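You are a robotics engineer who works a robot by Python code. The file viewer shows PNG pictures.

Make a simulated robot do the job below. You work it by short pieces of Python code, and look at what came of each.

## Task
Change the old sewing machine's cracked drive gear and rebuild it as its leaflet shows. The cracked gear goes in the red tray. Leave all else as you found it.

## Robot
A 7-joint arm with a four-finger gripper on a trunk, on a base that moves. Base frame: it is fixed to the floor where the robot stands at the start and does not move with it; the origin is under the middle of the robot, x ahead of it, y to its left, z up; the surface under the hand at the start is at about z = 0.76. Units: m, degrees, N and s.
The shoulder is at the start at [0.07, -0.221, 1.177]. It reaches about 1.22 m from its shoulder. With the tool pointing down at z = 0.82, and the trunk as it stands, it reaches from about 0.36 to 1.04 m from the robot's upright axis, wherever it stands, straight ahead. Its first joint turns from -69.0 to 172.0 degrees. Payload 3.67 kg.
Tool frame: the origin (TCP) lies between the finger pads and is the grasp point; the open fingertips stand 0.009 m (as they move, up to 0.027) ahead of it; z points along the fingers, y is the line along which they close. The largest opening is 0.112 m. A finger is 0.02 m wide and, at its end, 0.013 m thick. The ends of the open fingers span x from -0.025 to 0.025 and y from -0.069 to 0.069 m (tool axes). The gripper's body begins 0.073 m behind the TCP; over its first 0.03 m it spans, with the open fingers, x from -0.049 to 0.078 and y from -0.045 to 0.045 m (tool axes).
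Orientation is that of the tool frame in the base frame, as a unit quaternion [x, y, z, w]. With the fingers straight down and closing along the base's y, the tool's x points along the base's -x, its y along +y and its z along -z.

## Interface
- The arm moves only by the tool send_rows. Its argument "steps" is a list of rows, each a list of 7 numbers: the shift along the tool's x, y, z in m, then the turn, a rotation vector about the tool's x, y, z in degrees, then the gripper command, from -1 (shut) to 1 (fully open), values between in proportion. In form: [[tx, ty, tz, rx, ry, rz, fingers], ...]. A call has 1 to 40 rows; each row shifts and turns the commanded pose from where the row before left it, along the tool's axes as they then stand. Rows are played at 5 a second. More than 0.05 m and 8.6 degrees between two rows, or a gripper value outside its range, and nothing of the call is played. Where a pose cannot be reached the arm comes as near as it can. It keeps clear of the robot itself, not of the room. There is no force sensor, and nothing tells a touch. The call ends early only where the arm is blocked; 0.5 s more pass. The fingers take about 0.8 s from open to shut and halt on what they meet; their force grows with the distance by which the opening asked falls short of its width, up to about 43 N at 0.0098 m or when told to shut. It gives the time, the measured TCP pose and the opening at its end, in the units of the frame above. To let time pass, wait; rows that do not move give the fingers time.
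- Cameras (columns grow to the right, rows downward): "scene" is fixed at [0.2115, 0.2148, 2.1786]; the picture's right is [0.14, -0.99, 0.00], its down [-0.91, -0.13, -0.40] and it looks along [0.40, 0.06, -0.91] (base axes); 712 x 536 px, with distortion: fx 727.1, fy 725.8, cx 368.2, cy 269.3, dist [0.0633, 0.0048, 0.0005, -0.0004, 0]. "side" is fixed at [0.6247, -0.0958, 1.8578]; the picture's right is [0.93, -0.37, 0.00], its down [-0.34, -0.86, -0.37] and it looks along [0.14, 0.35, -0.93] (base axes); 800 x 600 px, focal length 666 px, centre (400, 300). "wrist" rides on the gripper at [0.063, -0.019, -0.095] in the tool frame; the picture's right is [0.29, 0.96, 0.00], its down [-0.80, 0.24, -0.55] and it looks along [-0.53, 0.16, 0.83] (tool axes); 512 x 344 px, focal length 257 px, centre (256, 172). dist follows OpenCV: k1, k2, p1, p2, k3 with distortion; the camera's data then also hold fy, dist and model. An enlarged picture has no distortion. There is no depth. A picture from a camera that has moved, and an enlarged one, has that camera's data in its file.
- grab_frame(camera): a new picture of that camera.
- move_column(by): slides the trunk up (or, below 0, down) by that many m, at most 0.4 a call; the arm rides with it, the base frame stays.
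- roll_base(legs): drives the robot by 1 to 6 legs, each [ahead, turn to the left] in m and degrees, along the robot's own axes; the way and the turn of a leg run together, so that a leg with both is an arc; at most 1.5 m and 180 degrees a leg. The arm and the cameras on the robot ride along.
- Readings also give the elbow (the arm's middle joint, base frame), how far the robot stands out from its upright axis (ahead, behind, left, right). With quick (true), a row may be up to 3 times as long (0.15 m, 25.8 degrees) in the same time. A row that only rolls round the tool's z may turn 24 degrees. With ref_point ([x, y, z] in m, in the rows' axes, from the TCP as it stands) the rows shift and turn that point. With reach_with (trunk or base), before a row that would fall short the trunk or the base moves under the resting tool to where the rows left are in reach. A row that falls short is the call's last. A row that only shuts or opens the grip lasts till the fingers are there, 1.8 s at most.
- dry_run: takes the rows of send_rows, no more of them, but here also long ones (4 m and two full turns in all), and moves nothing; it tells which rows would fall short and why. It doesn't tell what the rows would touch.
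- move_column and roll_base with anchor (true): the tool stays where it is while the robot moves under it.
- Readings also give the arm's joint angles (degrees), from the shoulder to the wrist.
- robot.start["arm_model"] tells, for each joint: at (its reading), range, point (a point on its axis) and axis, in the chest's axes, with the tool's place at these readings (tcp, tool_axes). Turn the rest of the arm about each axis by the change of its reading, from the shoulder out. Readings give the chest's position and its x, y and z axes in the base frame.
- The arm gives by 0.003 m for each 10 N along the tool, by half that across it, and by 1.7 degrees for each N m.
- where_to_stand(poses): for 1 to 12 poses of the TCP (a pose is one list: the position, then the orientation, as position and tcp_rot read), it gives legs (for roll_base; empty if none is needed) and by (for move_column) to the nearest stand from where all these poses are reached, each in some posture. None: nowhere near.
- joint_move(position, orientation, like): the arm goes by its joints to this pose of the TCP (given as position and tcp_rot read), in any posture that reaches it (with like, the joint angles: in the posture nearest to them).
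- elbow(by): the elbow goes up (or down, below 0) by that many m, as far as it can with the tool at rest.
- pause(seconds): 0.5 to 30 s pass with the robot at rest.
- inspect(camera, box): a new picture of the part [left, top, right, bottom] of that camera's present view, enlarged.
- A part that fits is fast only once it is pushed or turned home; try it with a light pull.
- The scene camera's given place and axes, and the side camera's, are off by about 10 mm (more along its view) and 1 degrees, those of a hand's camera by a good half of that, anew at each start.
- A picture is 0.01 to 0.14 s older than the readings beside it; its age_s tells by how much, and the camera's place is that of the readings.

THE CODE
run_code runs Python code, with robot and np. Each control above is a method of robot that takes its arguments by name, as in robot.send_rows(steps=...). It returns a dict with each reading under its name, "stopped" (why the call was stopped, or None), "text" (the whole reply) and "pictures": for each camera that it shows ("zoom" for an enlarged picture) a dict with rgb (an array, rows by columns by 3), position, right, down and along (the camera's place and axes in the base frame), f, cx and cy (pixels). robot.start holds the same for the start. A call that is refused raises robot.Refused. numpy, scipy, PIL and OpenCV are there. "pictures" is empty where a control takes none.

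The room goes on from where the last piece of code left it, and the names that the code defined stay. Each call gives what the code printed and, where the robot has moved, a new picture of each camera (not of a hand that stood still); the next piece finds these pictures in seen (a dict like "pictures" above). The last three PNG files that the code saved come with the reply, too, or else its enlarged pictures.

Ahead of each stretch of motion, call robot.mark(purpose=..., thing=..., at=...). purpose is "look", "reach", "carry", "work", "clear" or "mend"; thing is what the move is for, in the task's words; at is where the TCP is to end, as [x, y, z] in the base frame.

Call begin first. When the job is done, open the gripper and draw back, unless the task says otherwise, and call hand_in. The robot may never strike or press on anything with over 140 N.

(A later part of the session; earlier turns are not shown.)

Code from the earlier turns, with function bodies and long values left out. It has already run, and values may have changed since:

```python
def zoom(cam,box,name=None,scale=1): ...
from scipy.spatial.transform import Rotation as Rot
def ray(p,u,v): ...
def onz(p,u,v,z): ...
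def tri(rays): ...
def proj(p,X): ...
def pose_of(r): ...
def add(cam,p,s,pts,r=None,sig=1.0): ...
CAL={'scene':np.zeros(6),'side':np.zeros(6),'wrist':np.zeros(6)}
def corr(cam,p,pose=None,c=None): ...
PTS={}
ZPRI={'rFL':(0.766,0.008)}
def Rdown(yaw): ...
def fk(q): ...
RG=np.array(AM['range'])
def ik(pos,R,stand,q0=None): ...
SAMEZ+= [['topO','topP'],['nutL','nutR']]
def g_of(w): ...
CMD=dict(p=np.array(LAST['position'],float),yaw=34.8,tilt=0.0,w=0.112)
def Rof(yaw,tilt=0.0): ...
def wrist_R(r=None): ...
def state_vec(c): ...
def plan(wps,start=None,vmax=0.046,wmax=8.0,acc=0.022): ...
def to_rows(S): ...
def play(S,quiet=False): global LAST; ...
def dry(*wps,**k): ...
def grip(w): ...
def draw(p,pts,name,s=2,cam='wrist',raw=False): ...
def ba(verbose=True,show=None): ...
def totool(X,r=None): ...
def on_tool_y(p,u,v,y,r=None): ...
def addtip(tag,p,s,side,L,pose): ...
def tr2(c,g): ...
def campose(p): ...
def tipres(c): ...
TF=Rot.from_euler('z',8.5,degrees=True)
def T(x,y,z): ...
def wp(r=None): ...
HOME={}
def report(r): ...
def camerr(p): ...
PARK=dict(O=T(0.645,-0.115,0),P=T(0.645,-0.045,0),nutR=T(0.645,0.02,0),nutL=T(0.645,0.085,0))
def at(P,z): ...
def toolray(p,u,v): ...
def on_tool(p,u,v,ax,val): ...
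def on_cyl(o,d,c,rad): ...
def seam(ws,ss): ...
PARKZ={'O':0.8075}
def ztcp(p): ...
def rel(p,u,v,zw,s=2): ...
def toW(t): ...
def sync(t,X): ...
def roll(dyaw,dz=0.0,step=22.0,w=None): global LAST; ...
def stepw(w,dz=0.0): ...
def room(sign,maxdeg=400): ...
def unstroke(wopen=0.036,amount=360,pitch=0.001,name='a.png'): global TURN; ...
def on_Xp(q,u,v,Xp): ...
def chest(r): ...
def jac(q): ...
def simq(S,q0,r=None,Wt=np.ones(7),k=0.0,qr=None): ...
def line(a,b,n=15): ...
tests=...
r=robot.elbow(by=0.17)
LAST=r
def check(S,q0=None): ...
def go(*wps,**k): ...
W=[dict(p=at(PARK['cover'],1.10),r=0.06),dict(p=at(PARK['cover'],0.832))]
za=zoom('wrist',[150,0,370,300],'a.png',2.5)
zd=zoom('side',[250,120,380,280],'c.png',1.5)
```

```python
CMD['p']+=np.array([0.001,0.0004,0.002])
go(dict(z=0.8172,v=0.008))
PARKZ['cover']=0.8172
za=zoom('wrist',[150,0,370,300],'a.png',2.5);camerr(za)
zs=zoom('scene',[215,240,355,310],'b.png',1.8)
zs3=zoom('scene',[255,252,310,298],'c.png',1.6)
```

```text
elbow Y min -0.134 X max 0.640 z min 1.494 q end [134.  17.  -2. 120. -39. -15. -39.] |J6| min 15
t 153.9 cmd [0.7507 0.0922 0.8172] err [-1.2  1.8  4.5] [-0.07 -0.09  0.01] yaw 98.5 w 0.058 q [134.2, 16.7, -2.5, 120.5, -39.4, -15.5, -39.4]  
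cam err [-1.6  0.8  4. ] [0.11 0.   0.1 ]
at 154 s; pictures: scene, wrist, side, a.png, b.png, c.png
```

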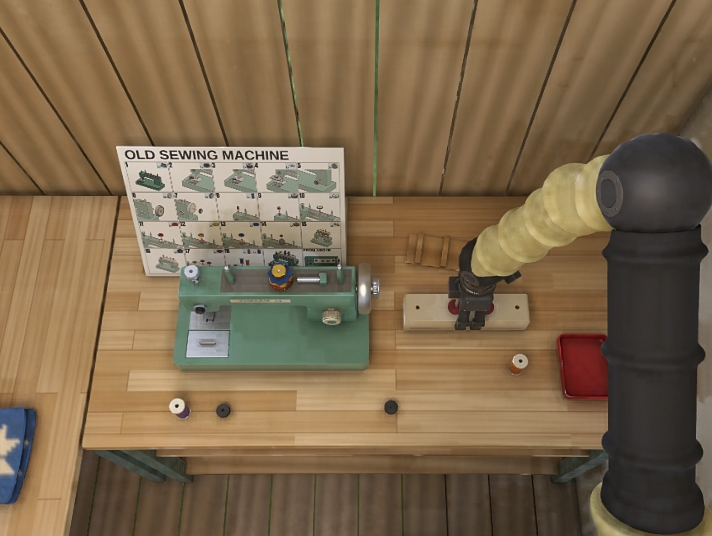

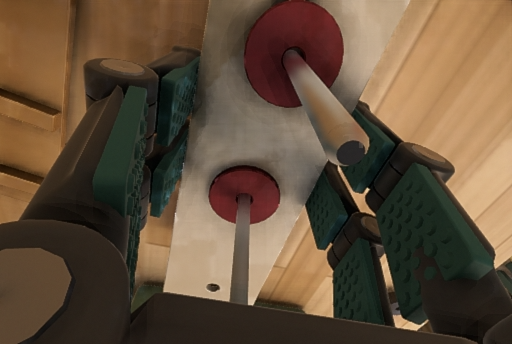

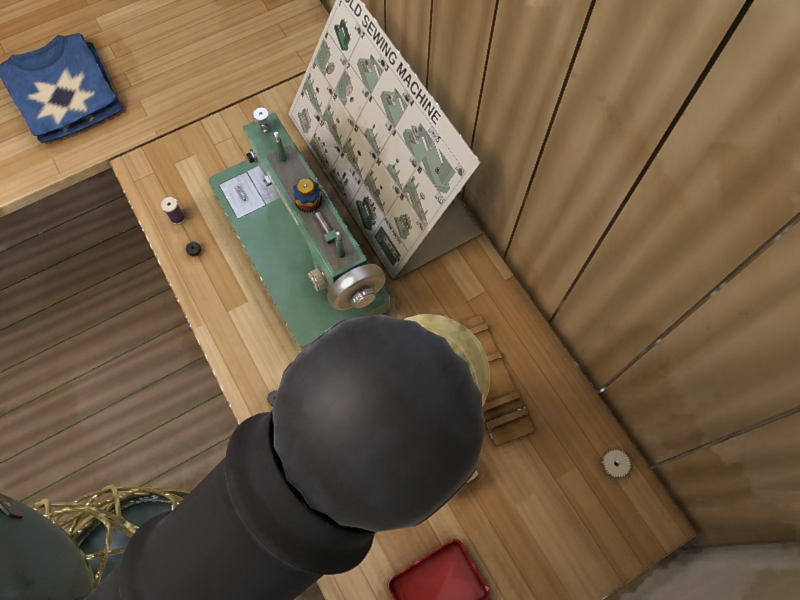

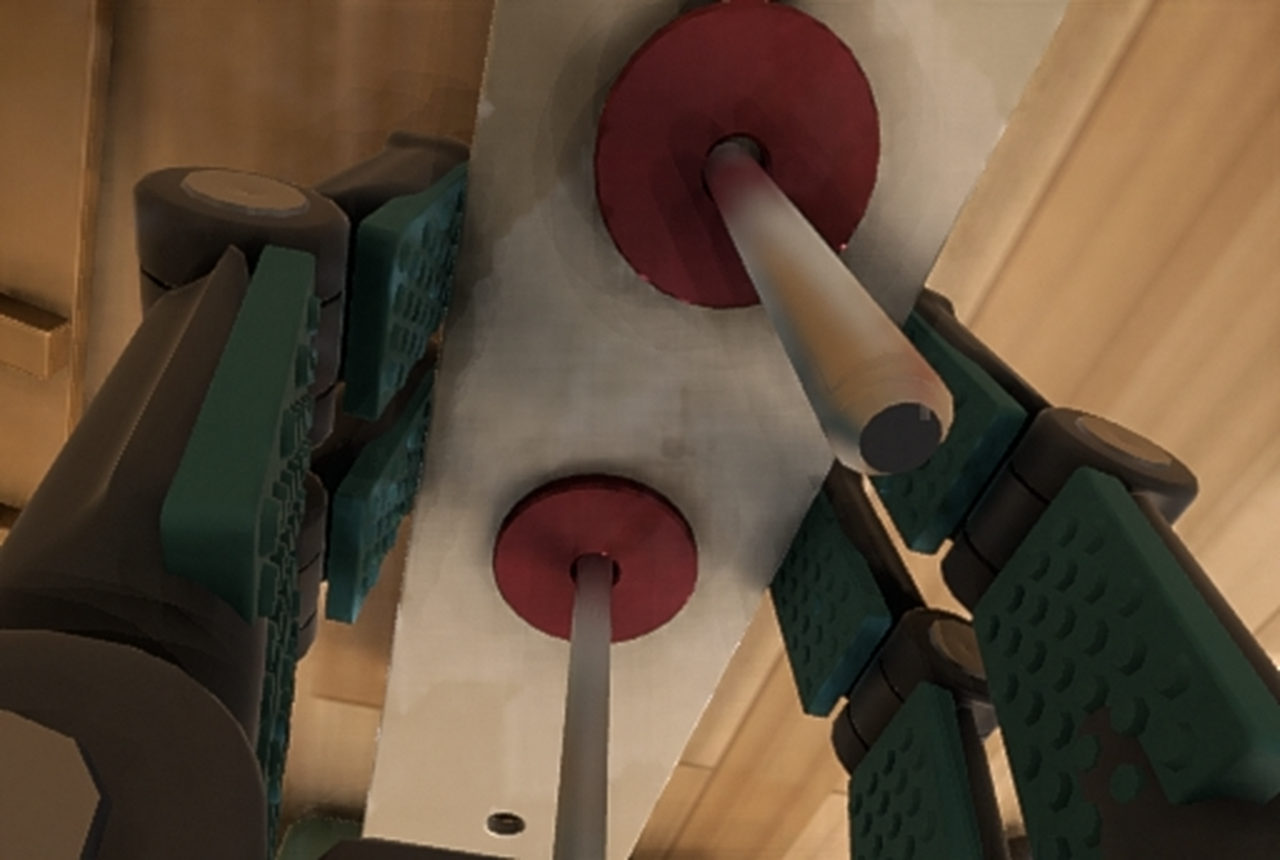

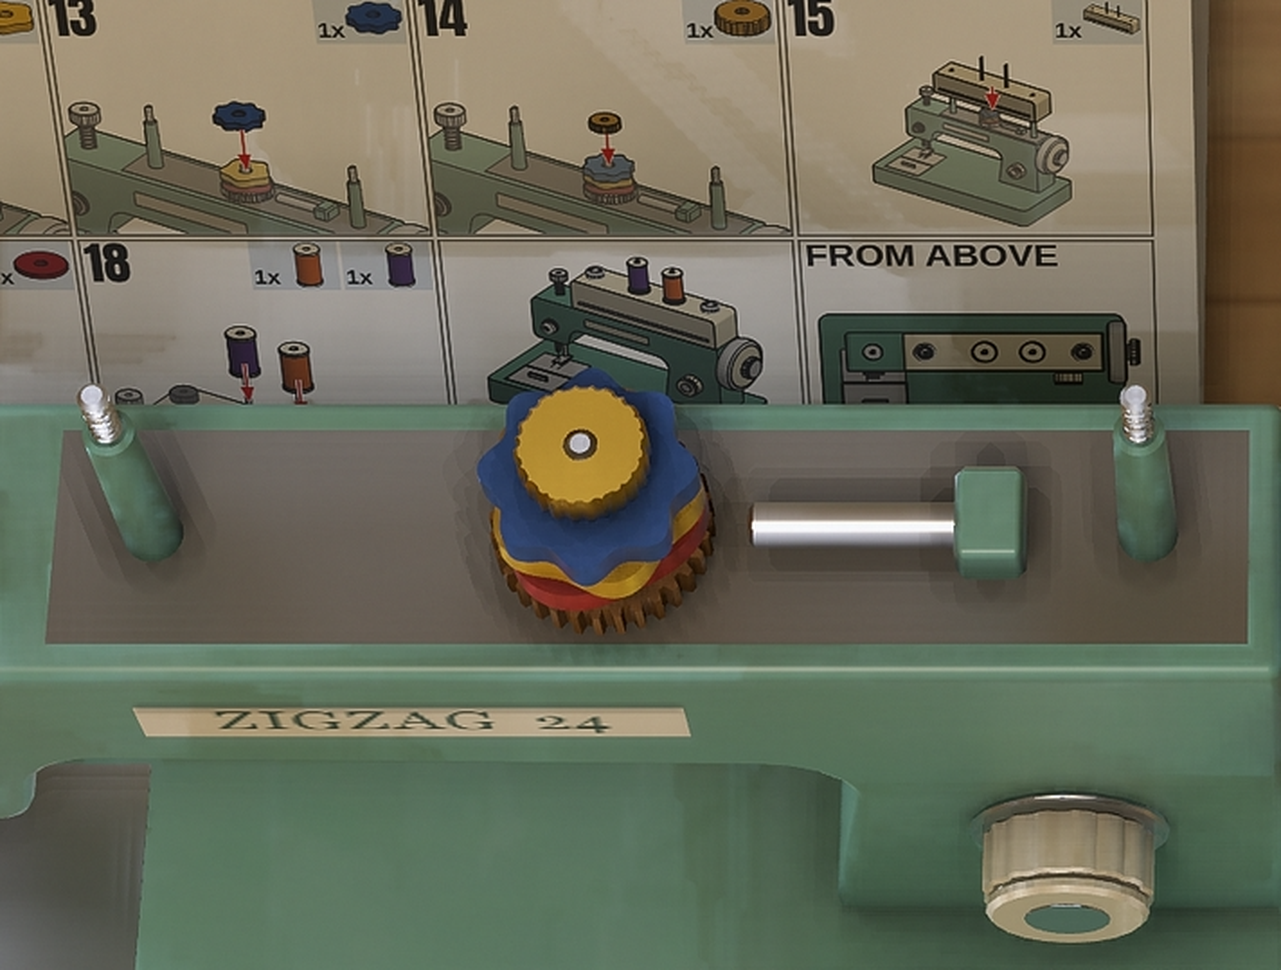

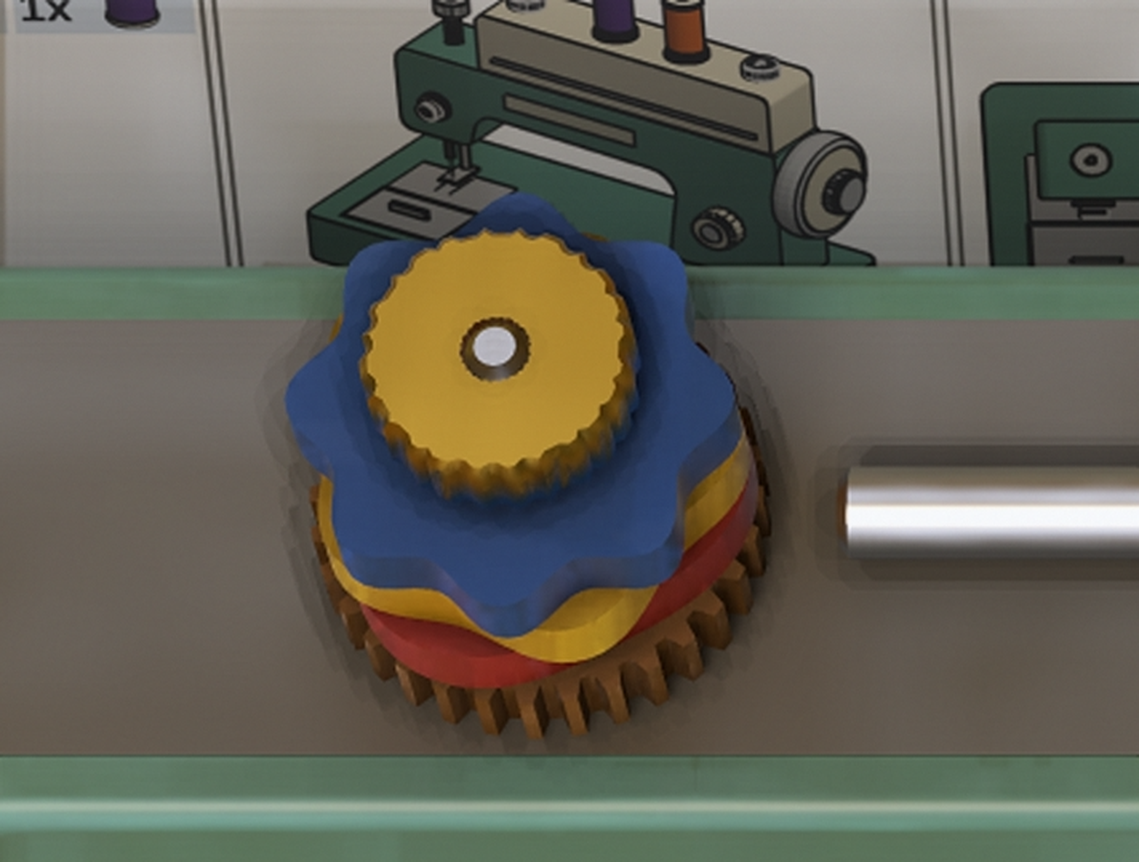

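```python
add('scene',zs,1.8,dict(shaft=(580,442),dNL=(46,643),dFL=(63,431),dFR=(1250,431),dNR=(1248,643),studL=(92,397),studR=(1134,397)))
add('side',zd,1.5,dict(shaft=(545,369),dNL=(322,202),dFL=(464,140),dFR=(858,778),dNR=(711,853),studL=(380,74),studR=(728,638)))
SAMEZ.append(['dNL','dFL','dFR','dNR'])
CALW=CAL['wrist'].copy();P_old={k:v.copy() for k,v in PTS.items()}
ZPRI['rFL']=(0.7655,0.002)
ba(show=['shaft','dNL','dFR','studL','studR','gear','pinO'])
print(TF.inv().apply(PTS['shaft']))
q3=corr('scene',zs3);SH=PTS['shaft'].copy()
def cylz(q,u,v,s,rad,c=None):
    return on_cyl(*ray(q,u/s,v/s),SH if c is None else c,rad)
print('brass dia',np.linalg.norm(onz(q3,364/1.6,350/1.6,SH[2])-onz(q3,629/1.6,350/1.6,SH[2])))
print('blue dia',np.linalg.norm(onz(q3,286/1.6,398/1.6,SH[2]-.009)-onz(q3,735/1.6,398/1.6,SH[2]-.009)))
print('brass top/bottom',cylz(q3,497,476,1.6,.013),cylz(q3,503,503,1.6,.013))
print('blue top/bottom',cylz(q3,505,607,1.6,.022),cylz(q3,512,637,1.6,.022))
print('yellow bottom',cylz(q3,570,662,1.6,.022),'red bottom',cylz(q3,485,688,1.6,.022))
print('gear top/bottom',cylz(q3,527,706,1.6,.023),cylz(q3,537,739,1.6,.023))
```

```text
scene [-5.5 -2.8  7.2] [-0.27  0.21  0.  ] sd [3.6 4.1 2.7]
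side [ 2.6  0.3 -6.5] [-0.02  0.48 -0.01] sd [3.7 2.9 2.1]
wrist [-1.9  9.3 15.6] [0.21 0.03 0.68] sd [0.4 0.3 0.4]
dFR [0.74   0.3238 0.9495] sd [0.7 0.6 1.1]
dNL [0.661  0.5516 0.9494] sd [0.7 0.8 1.1]
gear [ 1.0185 -0.0881  0.7667] sd [2.8 1.4 3.5]
pinO [0.7054 0.4026 1.0709] sd [0.3 0.4 0.8]
shaft [0.699  0.4466 0.9963] sd [0.6 0.6 1.4]
studL [0.6856 0.5353 1.0196] sd [0.4 0.5 0.9]
studR [0.7144 0.3405 1.0194] sd [0.5 0.4 0.9]
cost 16.046335407532816 185
[('rFR', 'scene', [0.1, 0.9]), ('rFL', 'wrist', [-1.1, -0.2]), ('topP', 'side', [0.2, 0.9])]
[0.7573 0.3383 0.9963]
brass dia 0.02494079927989891
blue dia 0.042516473438602174
brass top/bottom [0.6863 0.444  0.9955] [0.6862 0.4442 0.989 ]
blue top/bottom [0.6774 0.4427 0.9851] [0.6773 0.4428 0.9776]
yellow bottom [0.6786 0.4383 0.9698] red bottom [0.677  0.4469 0.9641]
gear top/bottom [0.6763 0.4428 0.9626] [0.6763 0.4428 0.9541]
at 154 s; pictures: none, as the robot has not moved
```

```python
robot.mark(purpose='clear',thing='top cover',at=list(at(PARK['cover'],0.92)))
stepw(0.074,0.003)
zcov=zoom('wrist',[150,0,370,300],'b.png',2.5);camerr(zcov);COVP=CMD['p'].copy()
W=[dict(z=0.935,r=0.02),dict(p=T(0.735,0.04,1.10),yaw=30,w=0.05,r=0.06),dict(p=at(SH,1.10),yaw=-85,w=0.04,r=0.04),dict(p=at(SH,1.04),yaw=-105)]
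S=plan(W,wmax=8.4);o=check(S)
print(simq(line(np.r_[SH[:2],1.015,-105],np.r_[SH[:2],1.015,255],19),o[-1,:7])[::3].round(2))
dry(*W,wmax=8.4)
```

```text
t 154.9 cmd [0.7507 0.0922 0.8202] err [-1.2 -0.6 -2.5] [-0.07 -0.09  0.01] yaw 98.5 w 0.0735 q [134.0, 16.6, -2.6, 120.5, -39.5, -15.1, -39.3]  
cam err [-0.2  0.2 -2.9] [0.05 0.01 0.05]
elbow Y min -0.184 X max 0.639 z min 1.497 q end [145. -23.  -3.  95.  30. -52. 131.] |J6| min 16
[[ 142.83  -23.     -1.13   95.35   28.28  -48.56  135.31    0.42    0.16    1.54]
 [ 141.92  -14.24    9.79   95.29    7.01  -44.9    91.3     0.47    0.11    1.55]
 [ 138.97   -3.44   20.45   95.28  -15.1   -45.76   48.22    0.54    0.04    1.55]
 [ 134.03    6.64   31.74   95.28  -35.09  -50.92    2.89    0.6    -0.02    1.52]
 [ 127.73   14.76   43.06   95.29  -50.14  -58.39  -47.18    0.65   -0.07    1.47]
 [ 121.4    20.2    53.01   95.29  -60.17  -65.57 -101.52    0.69   -0.1     1.42]
 [ 115.88   23.52   61.12   95.29  -66.86  -71.45 -158.37    0.71   -0.12    1.38]]
29 rows
every row is in reach
at 155 s; pictures: scene, wrist, side, b.png
```

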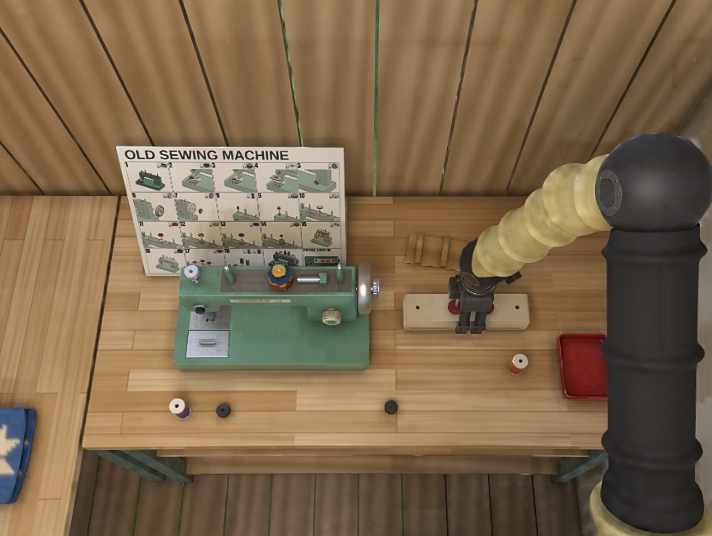

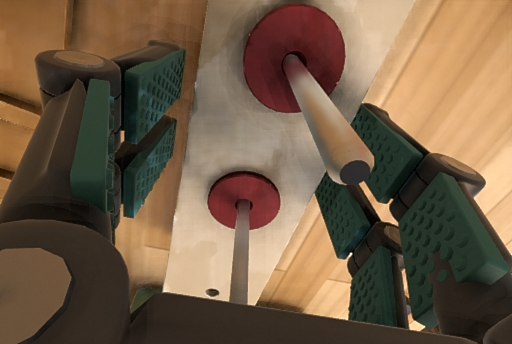

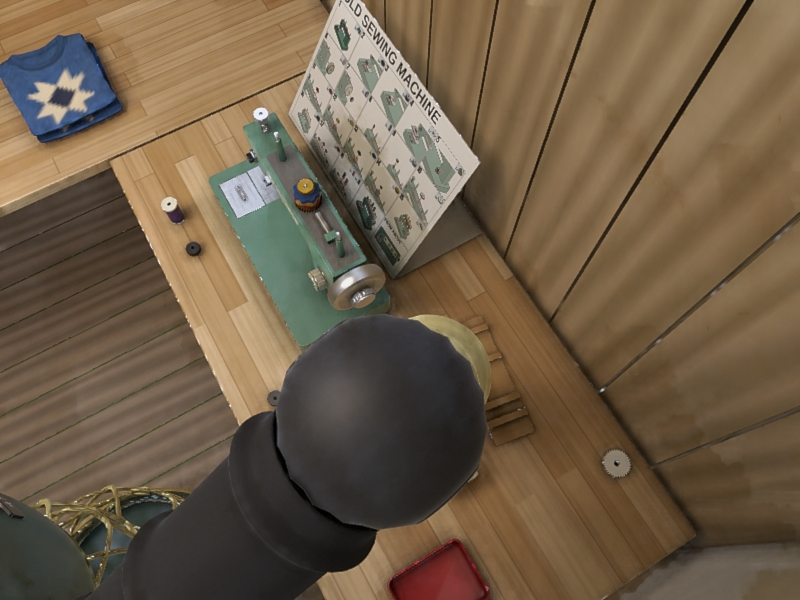

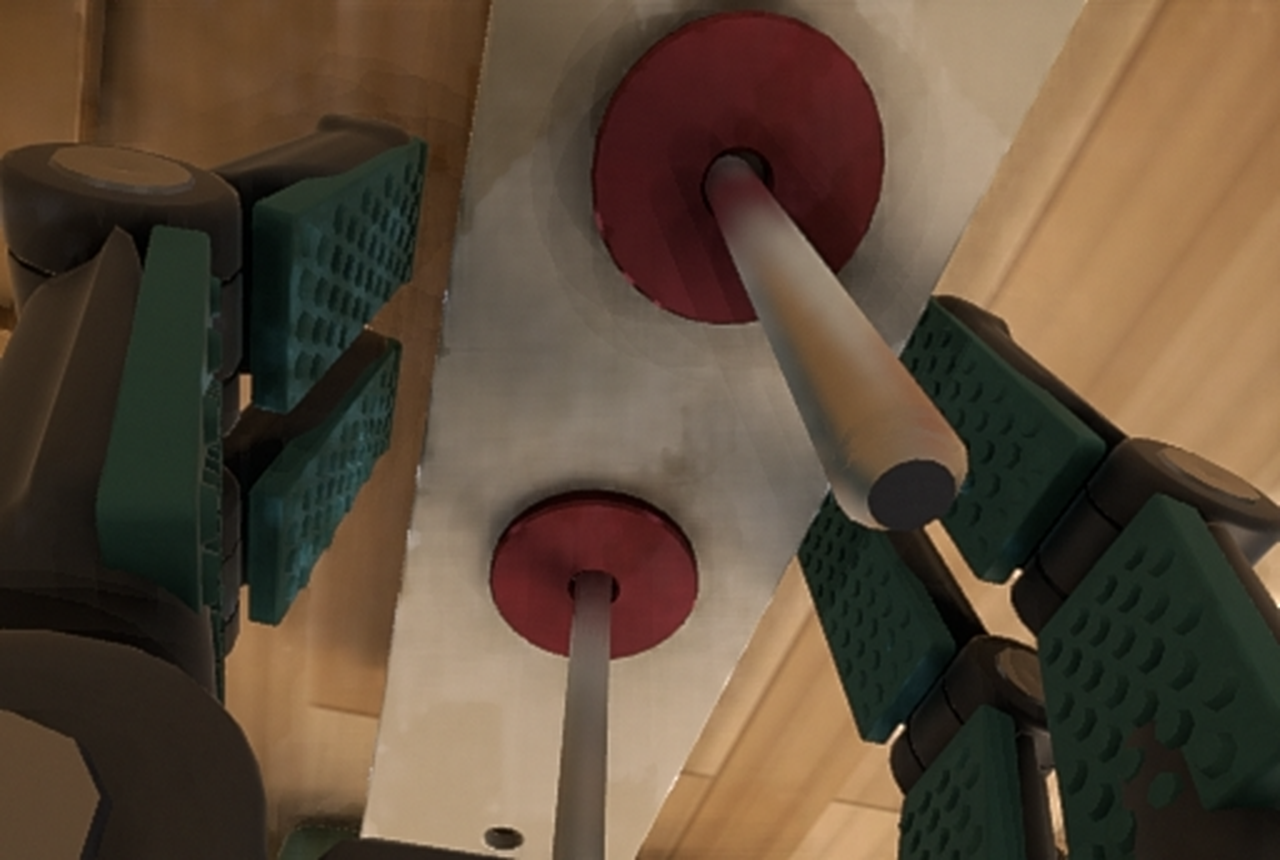

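```python
CMD['p'][2]-=0.0018;COVP=CMD['p'].copy()
robot.mark(purpose='reach',thing='brass cam nut',at=list(at(SH,1.015)))
go(*W,wmax=8.4)
za=zoom('wrist',[200,70,320,170],'a.png',2);camerr(za);print(TF.inv().apply(LAST['elbow']))
zb=zoom('side',[270,150,350,230],'b.png',1.5)
```

```text
elbow Y min -0.184 X max 0.640 z min 1.495 q end [145. -23.  -3.  95.  30. -52. 131.] |J6| min 15
t 161.7 cmd [0.699  0.4466 1.04  ] err [-2.6  0.5  1. ] [ 0.    0.   -0.11] yaw -105.0 w 0.0407 q [144.0, -13.5, 10.7, 95.3, 6.0, -46.7, 152.3]  
cam err [-1.9  0.6 -0.6] [ 0.13 -0.1  -0.07]
[0.4645 0.099  1.5648]
at 162 s; pictures: scene, wrist, side, a.png, b.png
```

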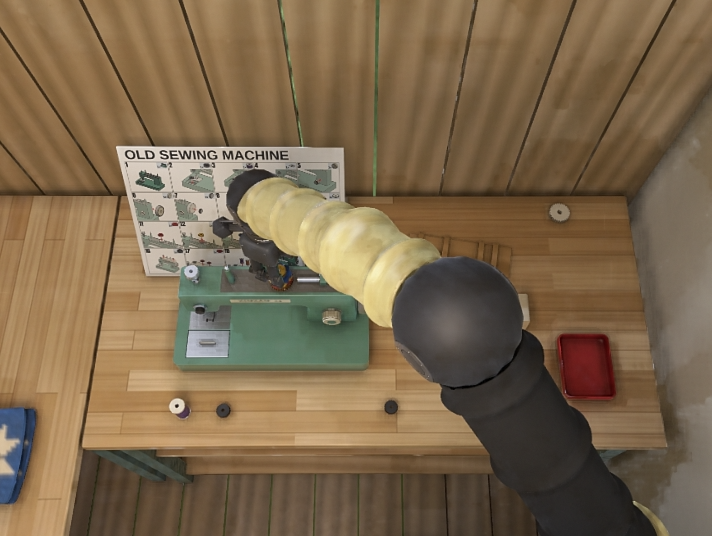

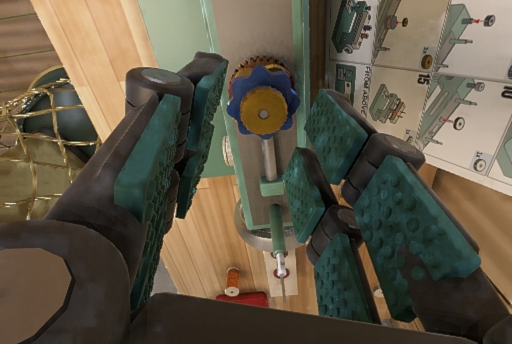

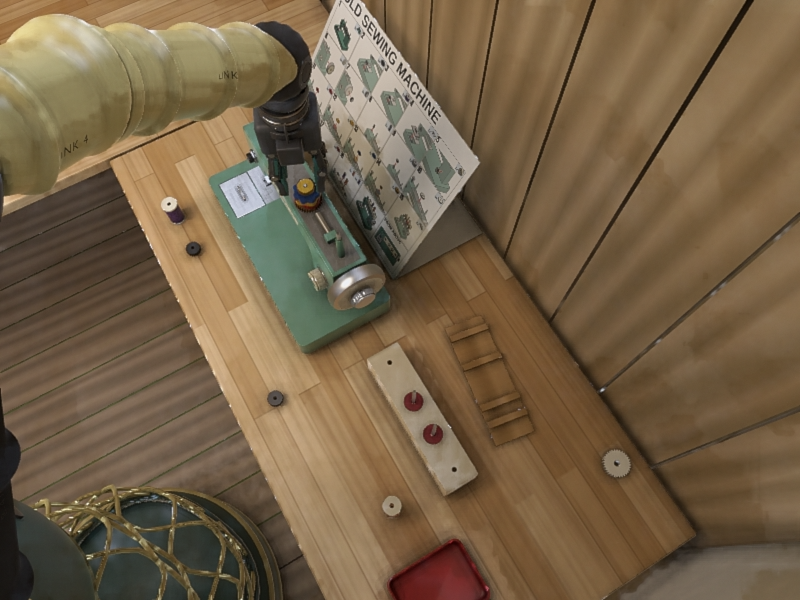

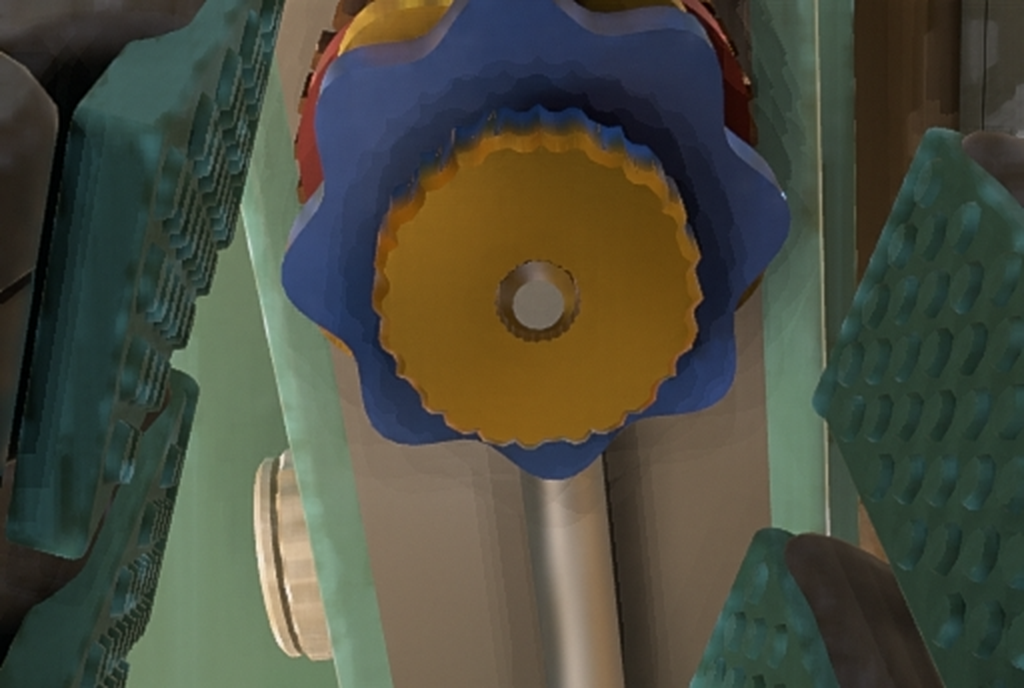

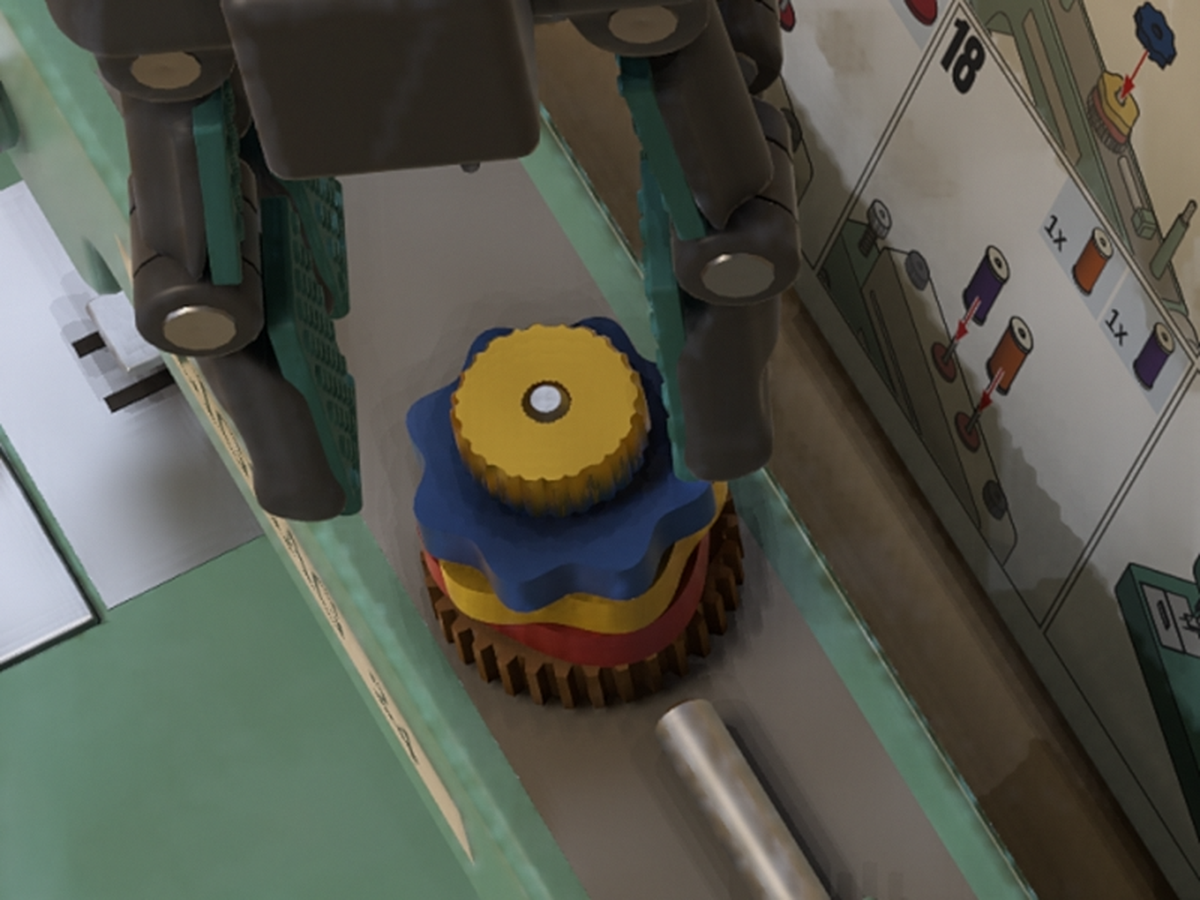

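```python
add('wrist',za,2,dict(shaft=(538,304)),LAST);add('side',zb,1.5,dict(shaft=(545,398)))
print(tri([ray(corr('wrist',za),269,152),ray(corr('side',zb),545/1.5,398/1.5),ray(corr('scene',zs3),494/1.6,346/1.6)]))
t1=rel(za,538,304,SH[2]);print(t1)
def axis_z(p,u,v,c,s=2):
    o,d=toolray(p,u/s,v/s);t=((c[:2]-o[:2])@d[:2])/(d[:2]@d[:2]);return o+t*d
z0=ztcp(za)
for n,uv in dict(nuttop=(537,300),blue=(536,243)).items():
    X=axis_z(za,*uv,t1);print(n,X,z0-X[2])
for n,uv,rad in (('nut top',(537,147),.0127),('nut bot',(538,104),.0127)): print(n,z0-on_cyl(*toolray(za,uv[0]/2,uv[1]/2),t1,rad)[2])
print('nut dia',np.linalg.norm(rel(za,381,300,.9955)-rel(za,698,285,.9955)),'blue dia',np.linalg.norm(rel(za,282,272,.986)-rel(za,790,214,.986)),'hole',np.linalg.norm(rel(za,495,300,.9955)-rel(za,579,300,.9955)))
qd=corr('side',zb)
print('side: nut bottom',cylz(qd,560,517,1.5,.0127),'top',cylz(qd,553,480,1.5,.0127),'blue top',cylz(qd,520,578,1.5,.0213),'bot',cylz(qd,524,611,1.5,.0213),'yel',cylz(qd,610,633,1.5,.0213),'red',cylz(qd,615,666,1.5,.0213),'gear',cylz(qd,597,708,1.5,.022))
```

```text
(array([0.6994, 0.4471, 0.9956]), [0.0005444811253634708, 0.0005071362021703241, 0.00022478452504754505])
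[0.0006 0.0026 0.0436]
nuttop [0.0006 0.0026 0.0445] 0.9954435852633339
blue [0.0007 0.0029 0.0576] 0.9823099068335763
nut top 0.9986182152414527
nut bot 0.9870849407135841
nut dia 0.024550556994028534 blue dia 0.041701254242003986 hole 0.006519650199131174
side: nut bottom [0.6955 0.4344 0.987 ] top [0.6957 0.4343 0.9965] blue top [0.6876 0.4286 0.9851] bot [0.6871 0.4289 0.9761] yel [0.6973 0.4253 0.9695] red [0.697  0.4254 0.9606] gear [0.6932 0.4253 0.9515]
at 162 s; pictures: none, as the robot has not moved
```

```python
sync(t1,SH)
HOME['brass']=at(SH,1.015)
go(dict(p=HOME['brass'],yaw=-110,w=0.035,v=0.015))
grip(0.0)
zb=zoom('wrist',[200,70,320,170],'b.png',2);camerr(zb)
zc=zoom('side',[270,150,350,230],'c.png',1.5)
a=room(1);print(a)
o=simq(line(np.r_[SH[:2],1.015,-110],np.r_[SH[:2],1.015,250],19),LAST['joint angles']);print(o[:,8].min())
robot.mark(purpose='work',thing='brass cam nut',at=list(HOME['brass']))
TURN=min(a-6,362)
roll(TURN,dz=0.0035,step=23.8)
za=zoom('wrist',[200,70,320,170],'a.png',2);camerr(za);print(TF.inv().apply(LAST['elbow']))
```

```text
sync shift mm [-2.7  0.1  0. ]
elbow Y min 0.101 X max 0.470 z min 1.551 q end [142. -15.   9.  95.   8. -45. 156.] |J6| min 45
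t 162.8 cmd [0.699  0.4466 1.015 ] err [ 0.1  0.5 -0.8] [ 0.16 -0.03  0.05] yaw -110.0 w 0.0349 q [142.1, -14.6, 9.2, 95.5, 8.1, -44.9, 155.3]  
t 163.3 cmd [0.699  0.4466 1.015 ] err [1.  0.8 0.7] [ 0.09  0.07 -0.11] yaw -110.0 w 0.0229 q [142.1, -14.5, 9.3, 95.5, 8.2, -44.9, 155.4]  
cam err [-0.9 -1.1  0. ] [ 0.17  0.24 -0.18]
380
-0.1301832428588146
t 167.1 cmd [0.699  0.4466 1.0185] err [-0.1  0.4 -1.4] [ 0.16 -0.03  0.18] yaw 252.0 w 0.0219 q [112.2, 25.4, 66.6, 95.5, -70.8, -75.3, -153.9]  
cam err [ 0.8 -0.  -2.3] [ 0.14 -0.13  0.18]
[ 0.7212 -0.1313  1.3496]
at 167 s; pictures: scene, wrist, side, b.png, c.png, a.png
```

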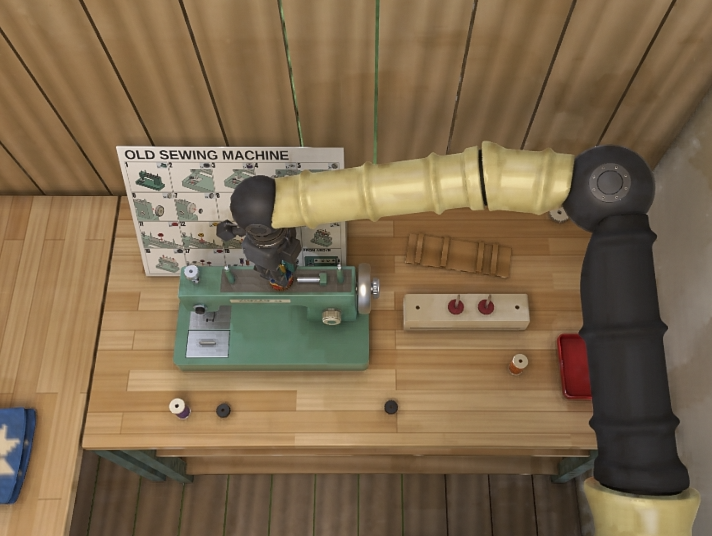

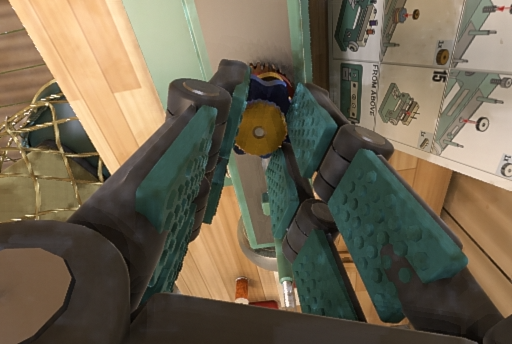

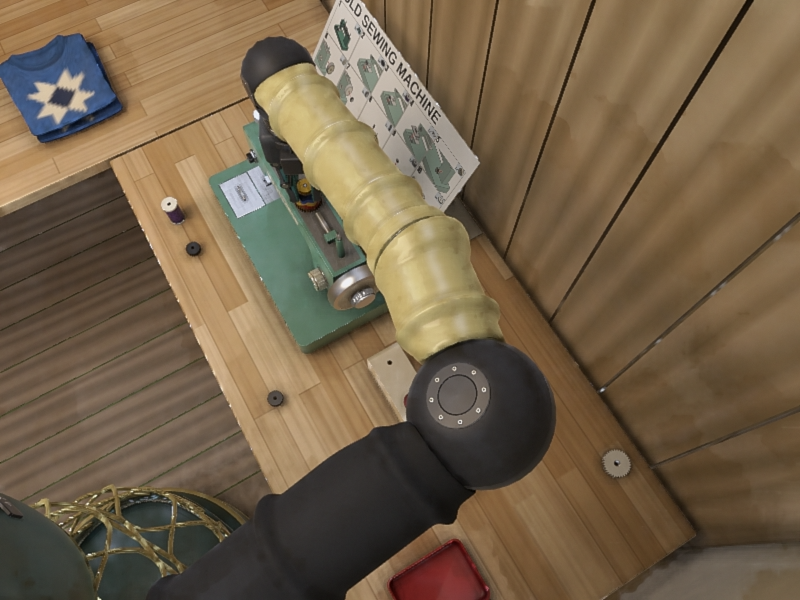

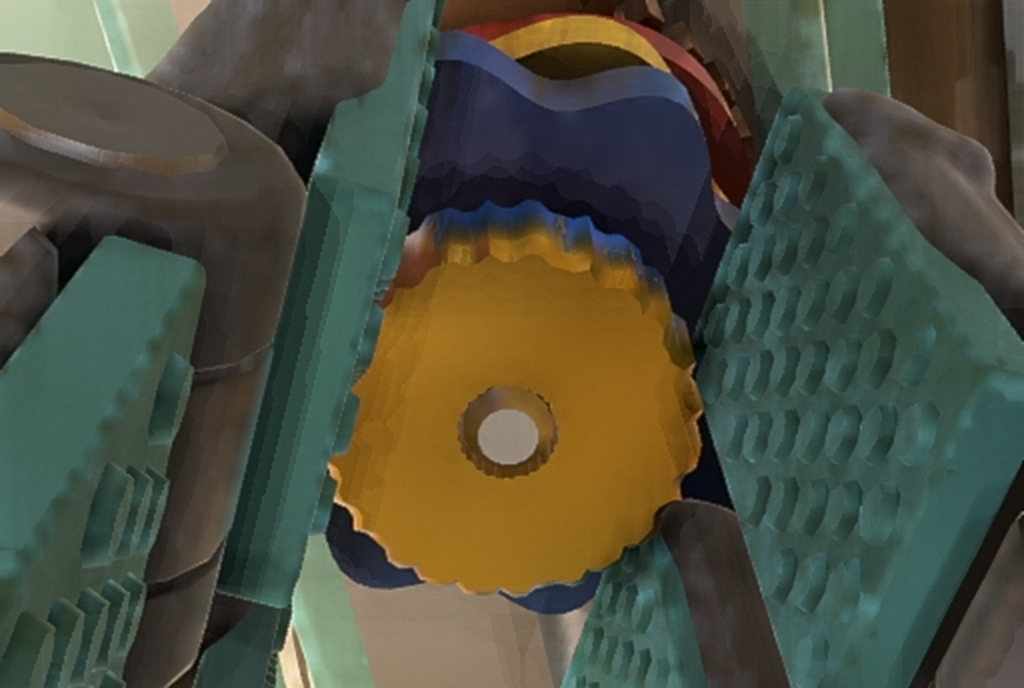

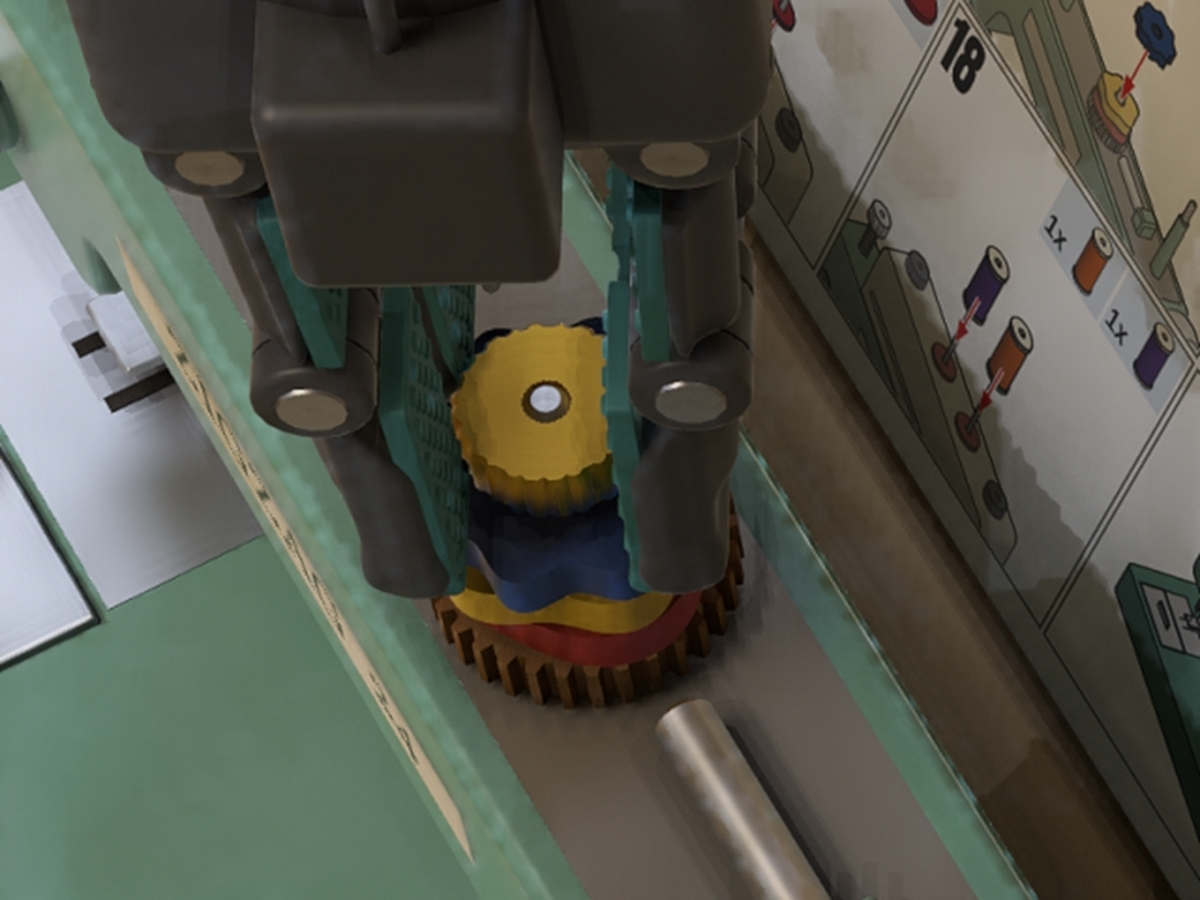

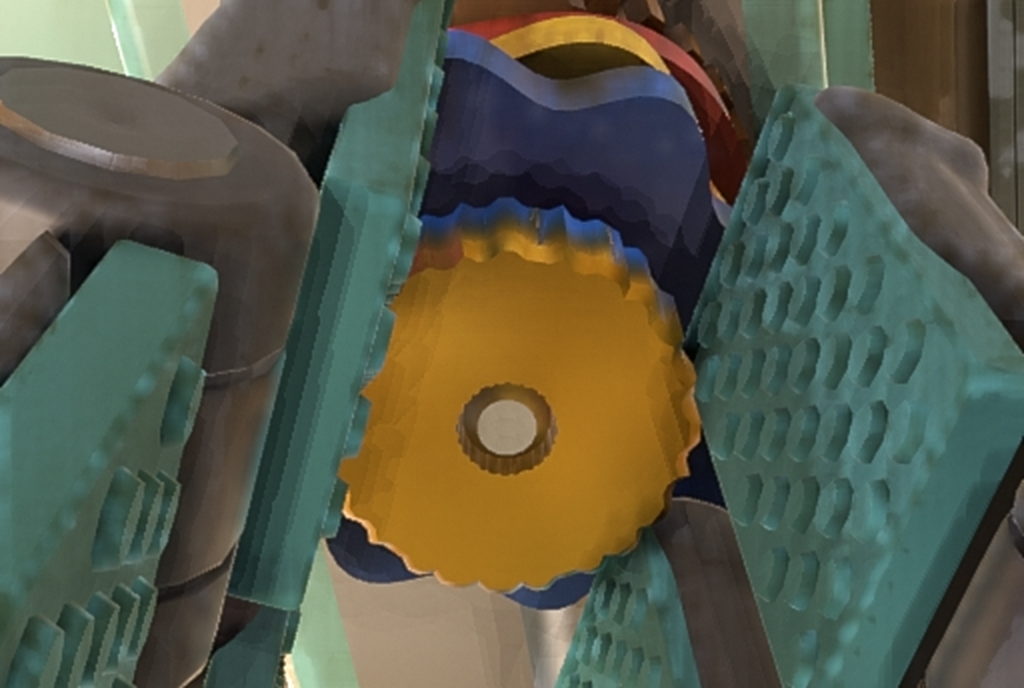

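```python
za=unstroke(wopen=0.034,amount=362)
```

```text
t 168.1 cmd [0.699  0.4466 1.016 ] err [ 0.7 -0.6 -0.2] [ 0.23 -0.12  0.34] yaw 252.0 w 0.0339 q [112.2, 25.4, 66.4, 95.5, -70.8, -75.2, -154.1]  
t 171.9 cmd [0.699  0.4466 1.016 ] err [ 0.8 -0.5  0.2] [-0.03 -0.16 -0.36] yaw -110.0 w 0.0339 q [142.0, -13.4, 10.5, 95.4, 5.2, -44.9, 157.9]  
t 172.5 cmd [0.699  0.4466 1.016 ] err [-1.1 -0.2  1.9] [ 0.    0.   -0.04] yaw -110.0 w 0.0219 q [142.0, -13.3, 10.6, 95.4, 5.2, -45.0, 157.7]  
t 176.3 cmd [0.699  0.4466 1.0195] err [-0.9 -0.1 -1.8] [ 0.16 -0.03  0.18] yaw 252.0 w 0.0219 q [112.2, 25.6, 66.9, 95.6, -70.8, -75.5, -153.9]  
cam err [ 0.2  0.1 -3. ] [0.16 0.1  0.14]
turned 724 [0.7312, -0.0224, 1.3459]
at 176 s; pictures: scene, wrist, side, a.png
```

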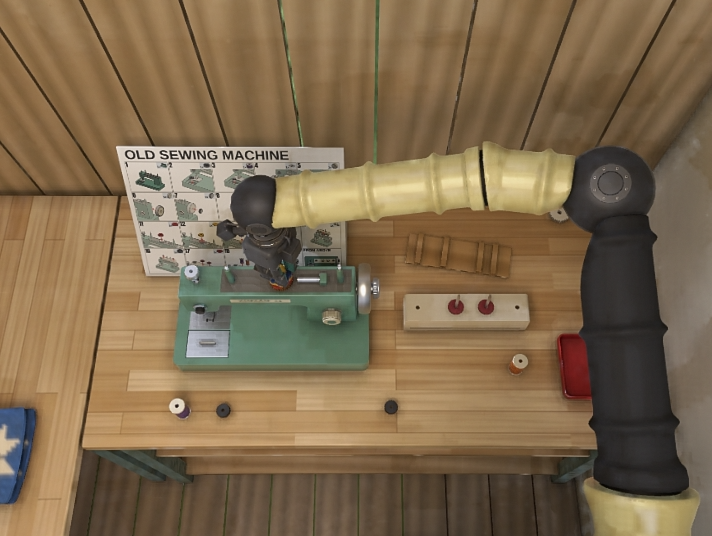

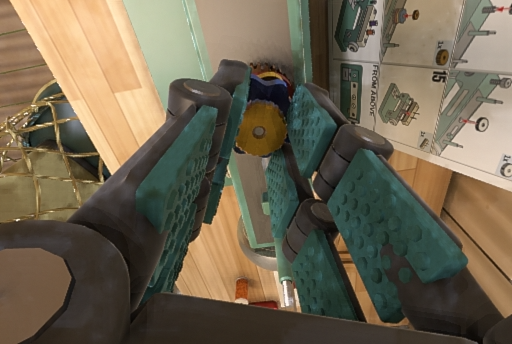

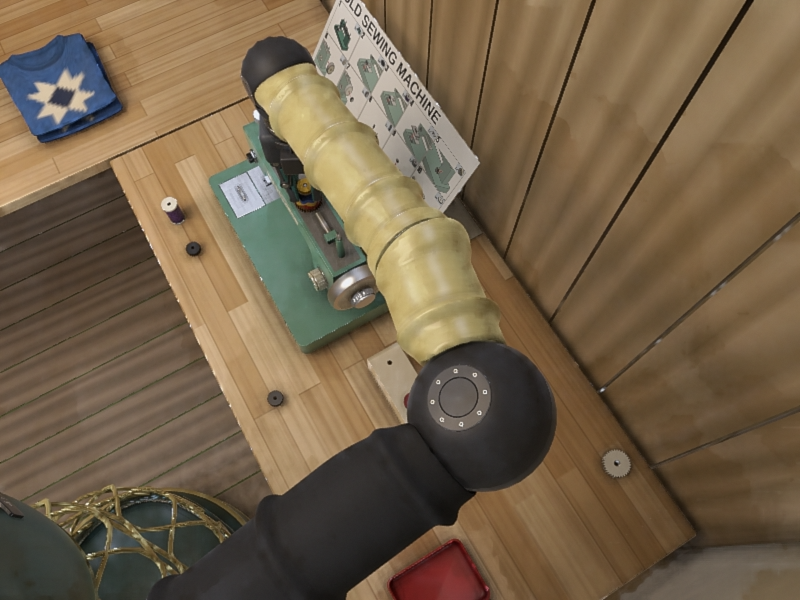

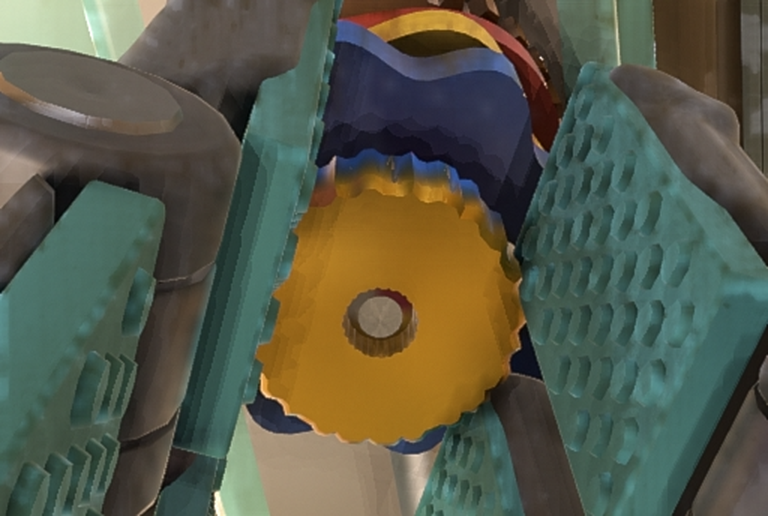

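```python
za=unstroke(wopen=0.034,amount=362)
```

```text
t 177.2 cmd [0.699  0.4466 1.017 ] err [ 1.9 -2.   1. ] [-0.25 -0.04  0.02] yaw 252.0 w 0.0349 q [112.2, 25.4, 66.7, 95.2, -70.7, -75.9, -154.1]  
t 181.1 cmd [0.699  0.4466 1.017 ] err [ 1.8 -1.8  0.7] [-0.03 -0.16 -0.11] yaw -110.0 w 0.0349 q [141.8, -12.5, 11.3, 95.4, 3.6, -44.8, 158.9]  
t 181.7 cmd [0.699  0.4466 1.017 ] err [0.1 0.1 0.3] [ 0.09  0.07 -0.2 ] yaw -110.0 w 0.022 q [141.9, -12.4, 11.4, 95.5, 3.7, -44.8, 158.9]  
t 185.7 cmd [0.699  0.4466 1.0205] err [ 0.3 -0.7 -0.7] [ 0.13 -0.19  0.43] yaw 252.0 w 0.0216 q [111.7, 25.8, 67.9, 95.6, -71.5, -76.4, -153.9]  
cam err [ 0.4  0.2 -1.8] [ 0.23 -0.11  0.41]
turned 1086 [0.7328, -0.0235, 1.3405]
at 186 s; pictures: scene, wrist, side, a.png
```

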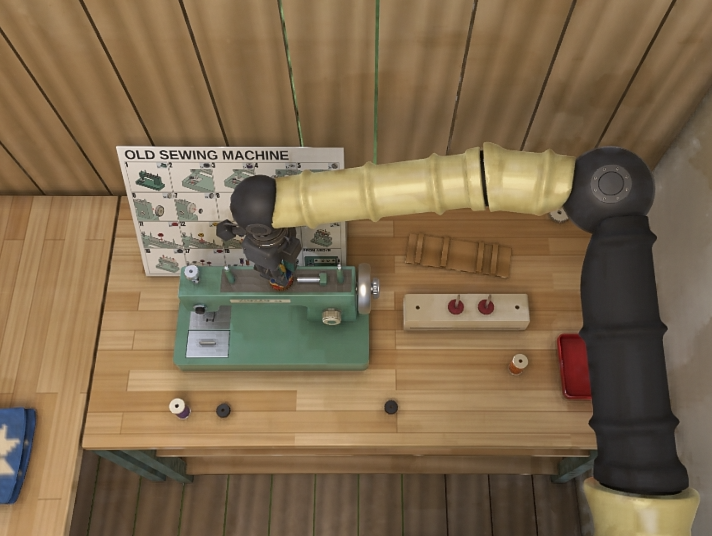

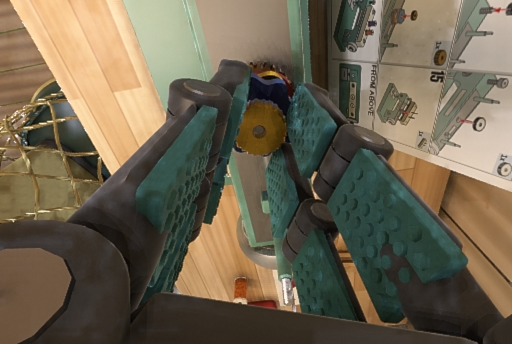

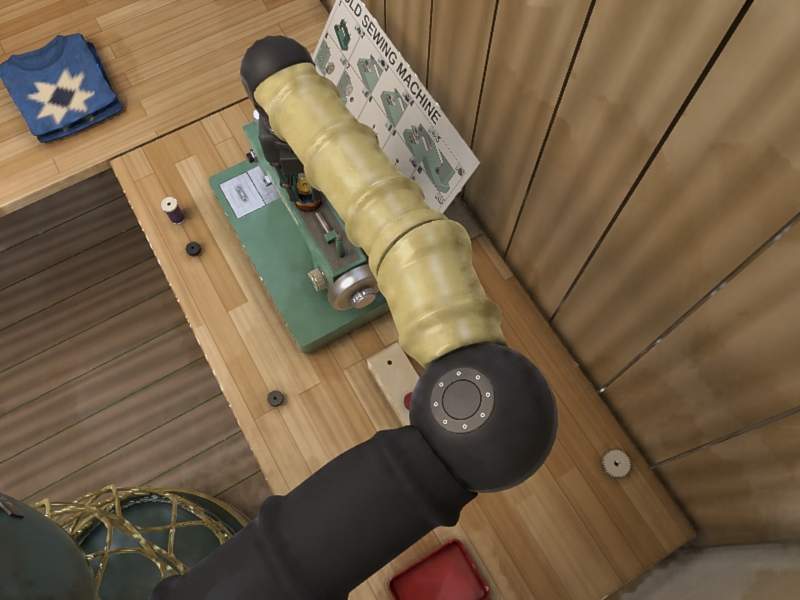

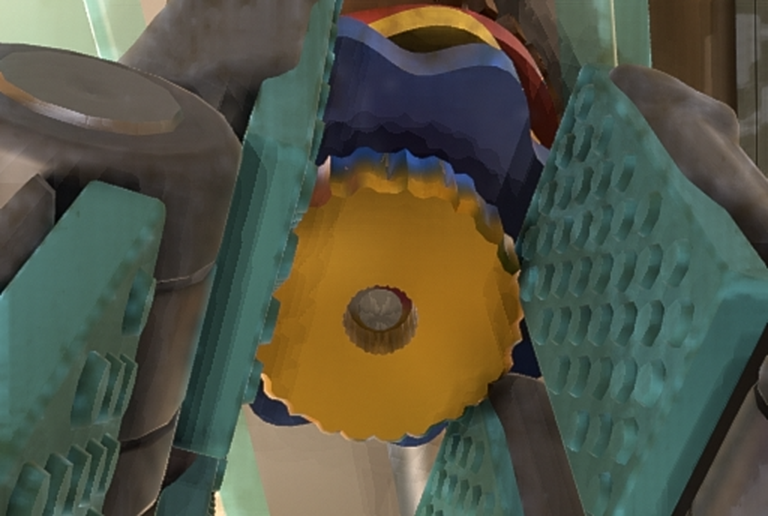

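```python
go(dict(dp=[0,0,0.003],v=0.004))
za=zoom('wrist',[200,70,320,170],'a.png',1.5);camerr(za)
```

```text
elbow Y min -0.132 X max 0.722 z min 1.342 q end [ 112.   26.   68.   95.  -71.  -77. -154.] |J6| min 77
t 186.0 cmd [0.699  0.4466 1.0235] err [ 0.3 -0.7 -3.7] [ 0.13 -0.19  0.43] yaw 252.0 w 0.0216 q [111.7, 25.8, 67.9, 95.7, -71.5, -76.3, -153.9]  
cam err [ 0.4  0.2 -4.8] [ 0.22 -0.12  0.45]
at 186 s; pictures: scene, wrist, side, a.png
```

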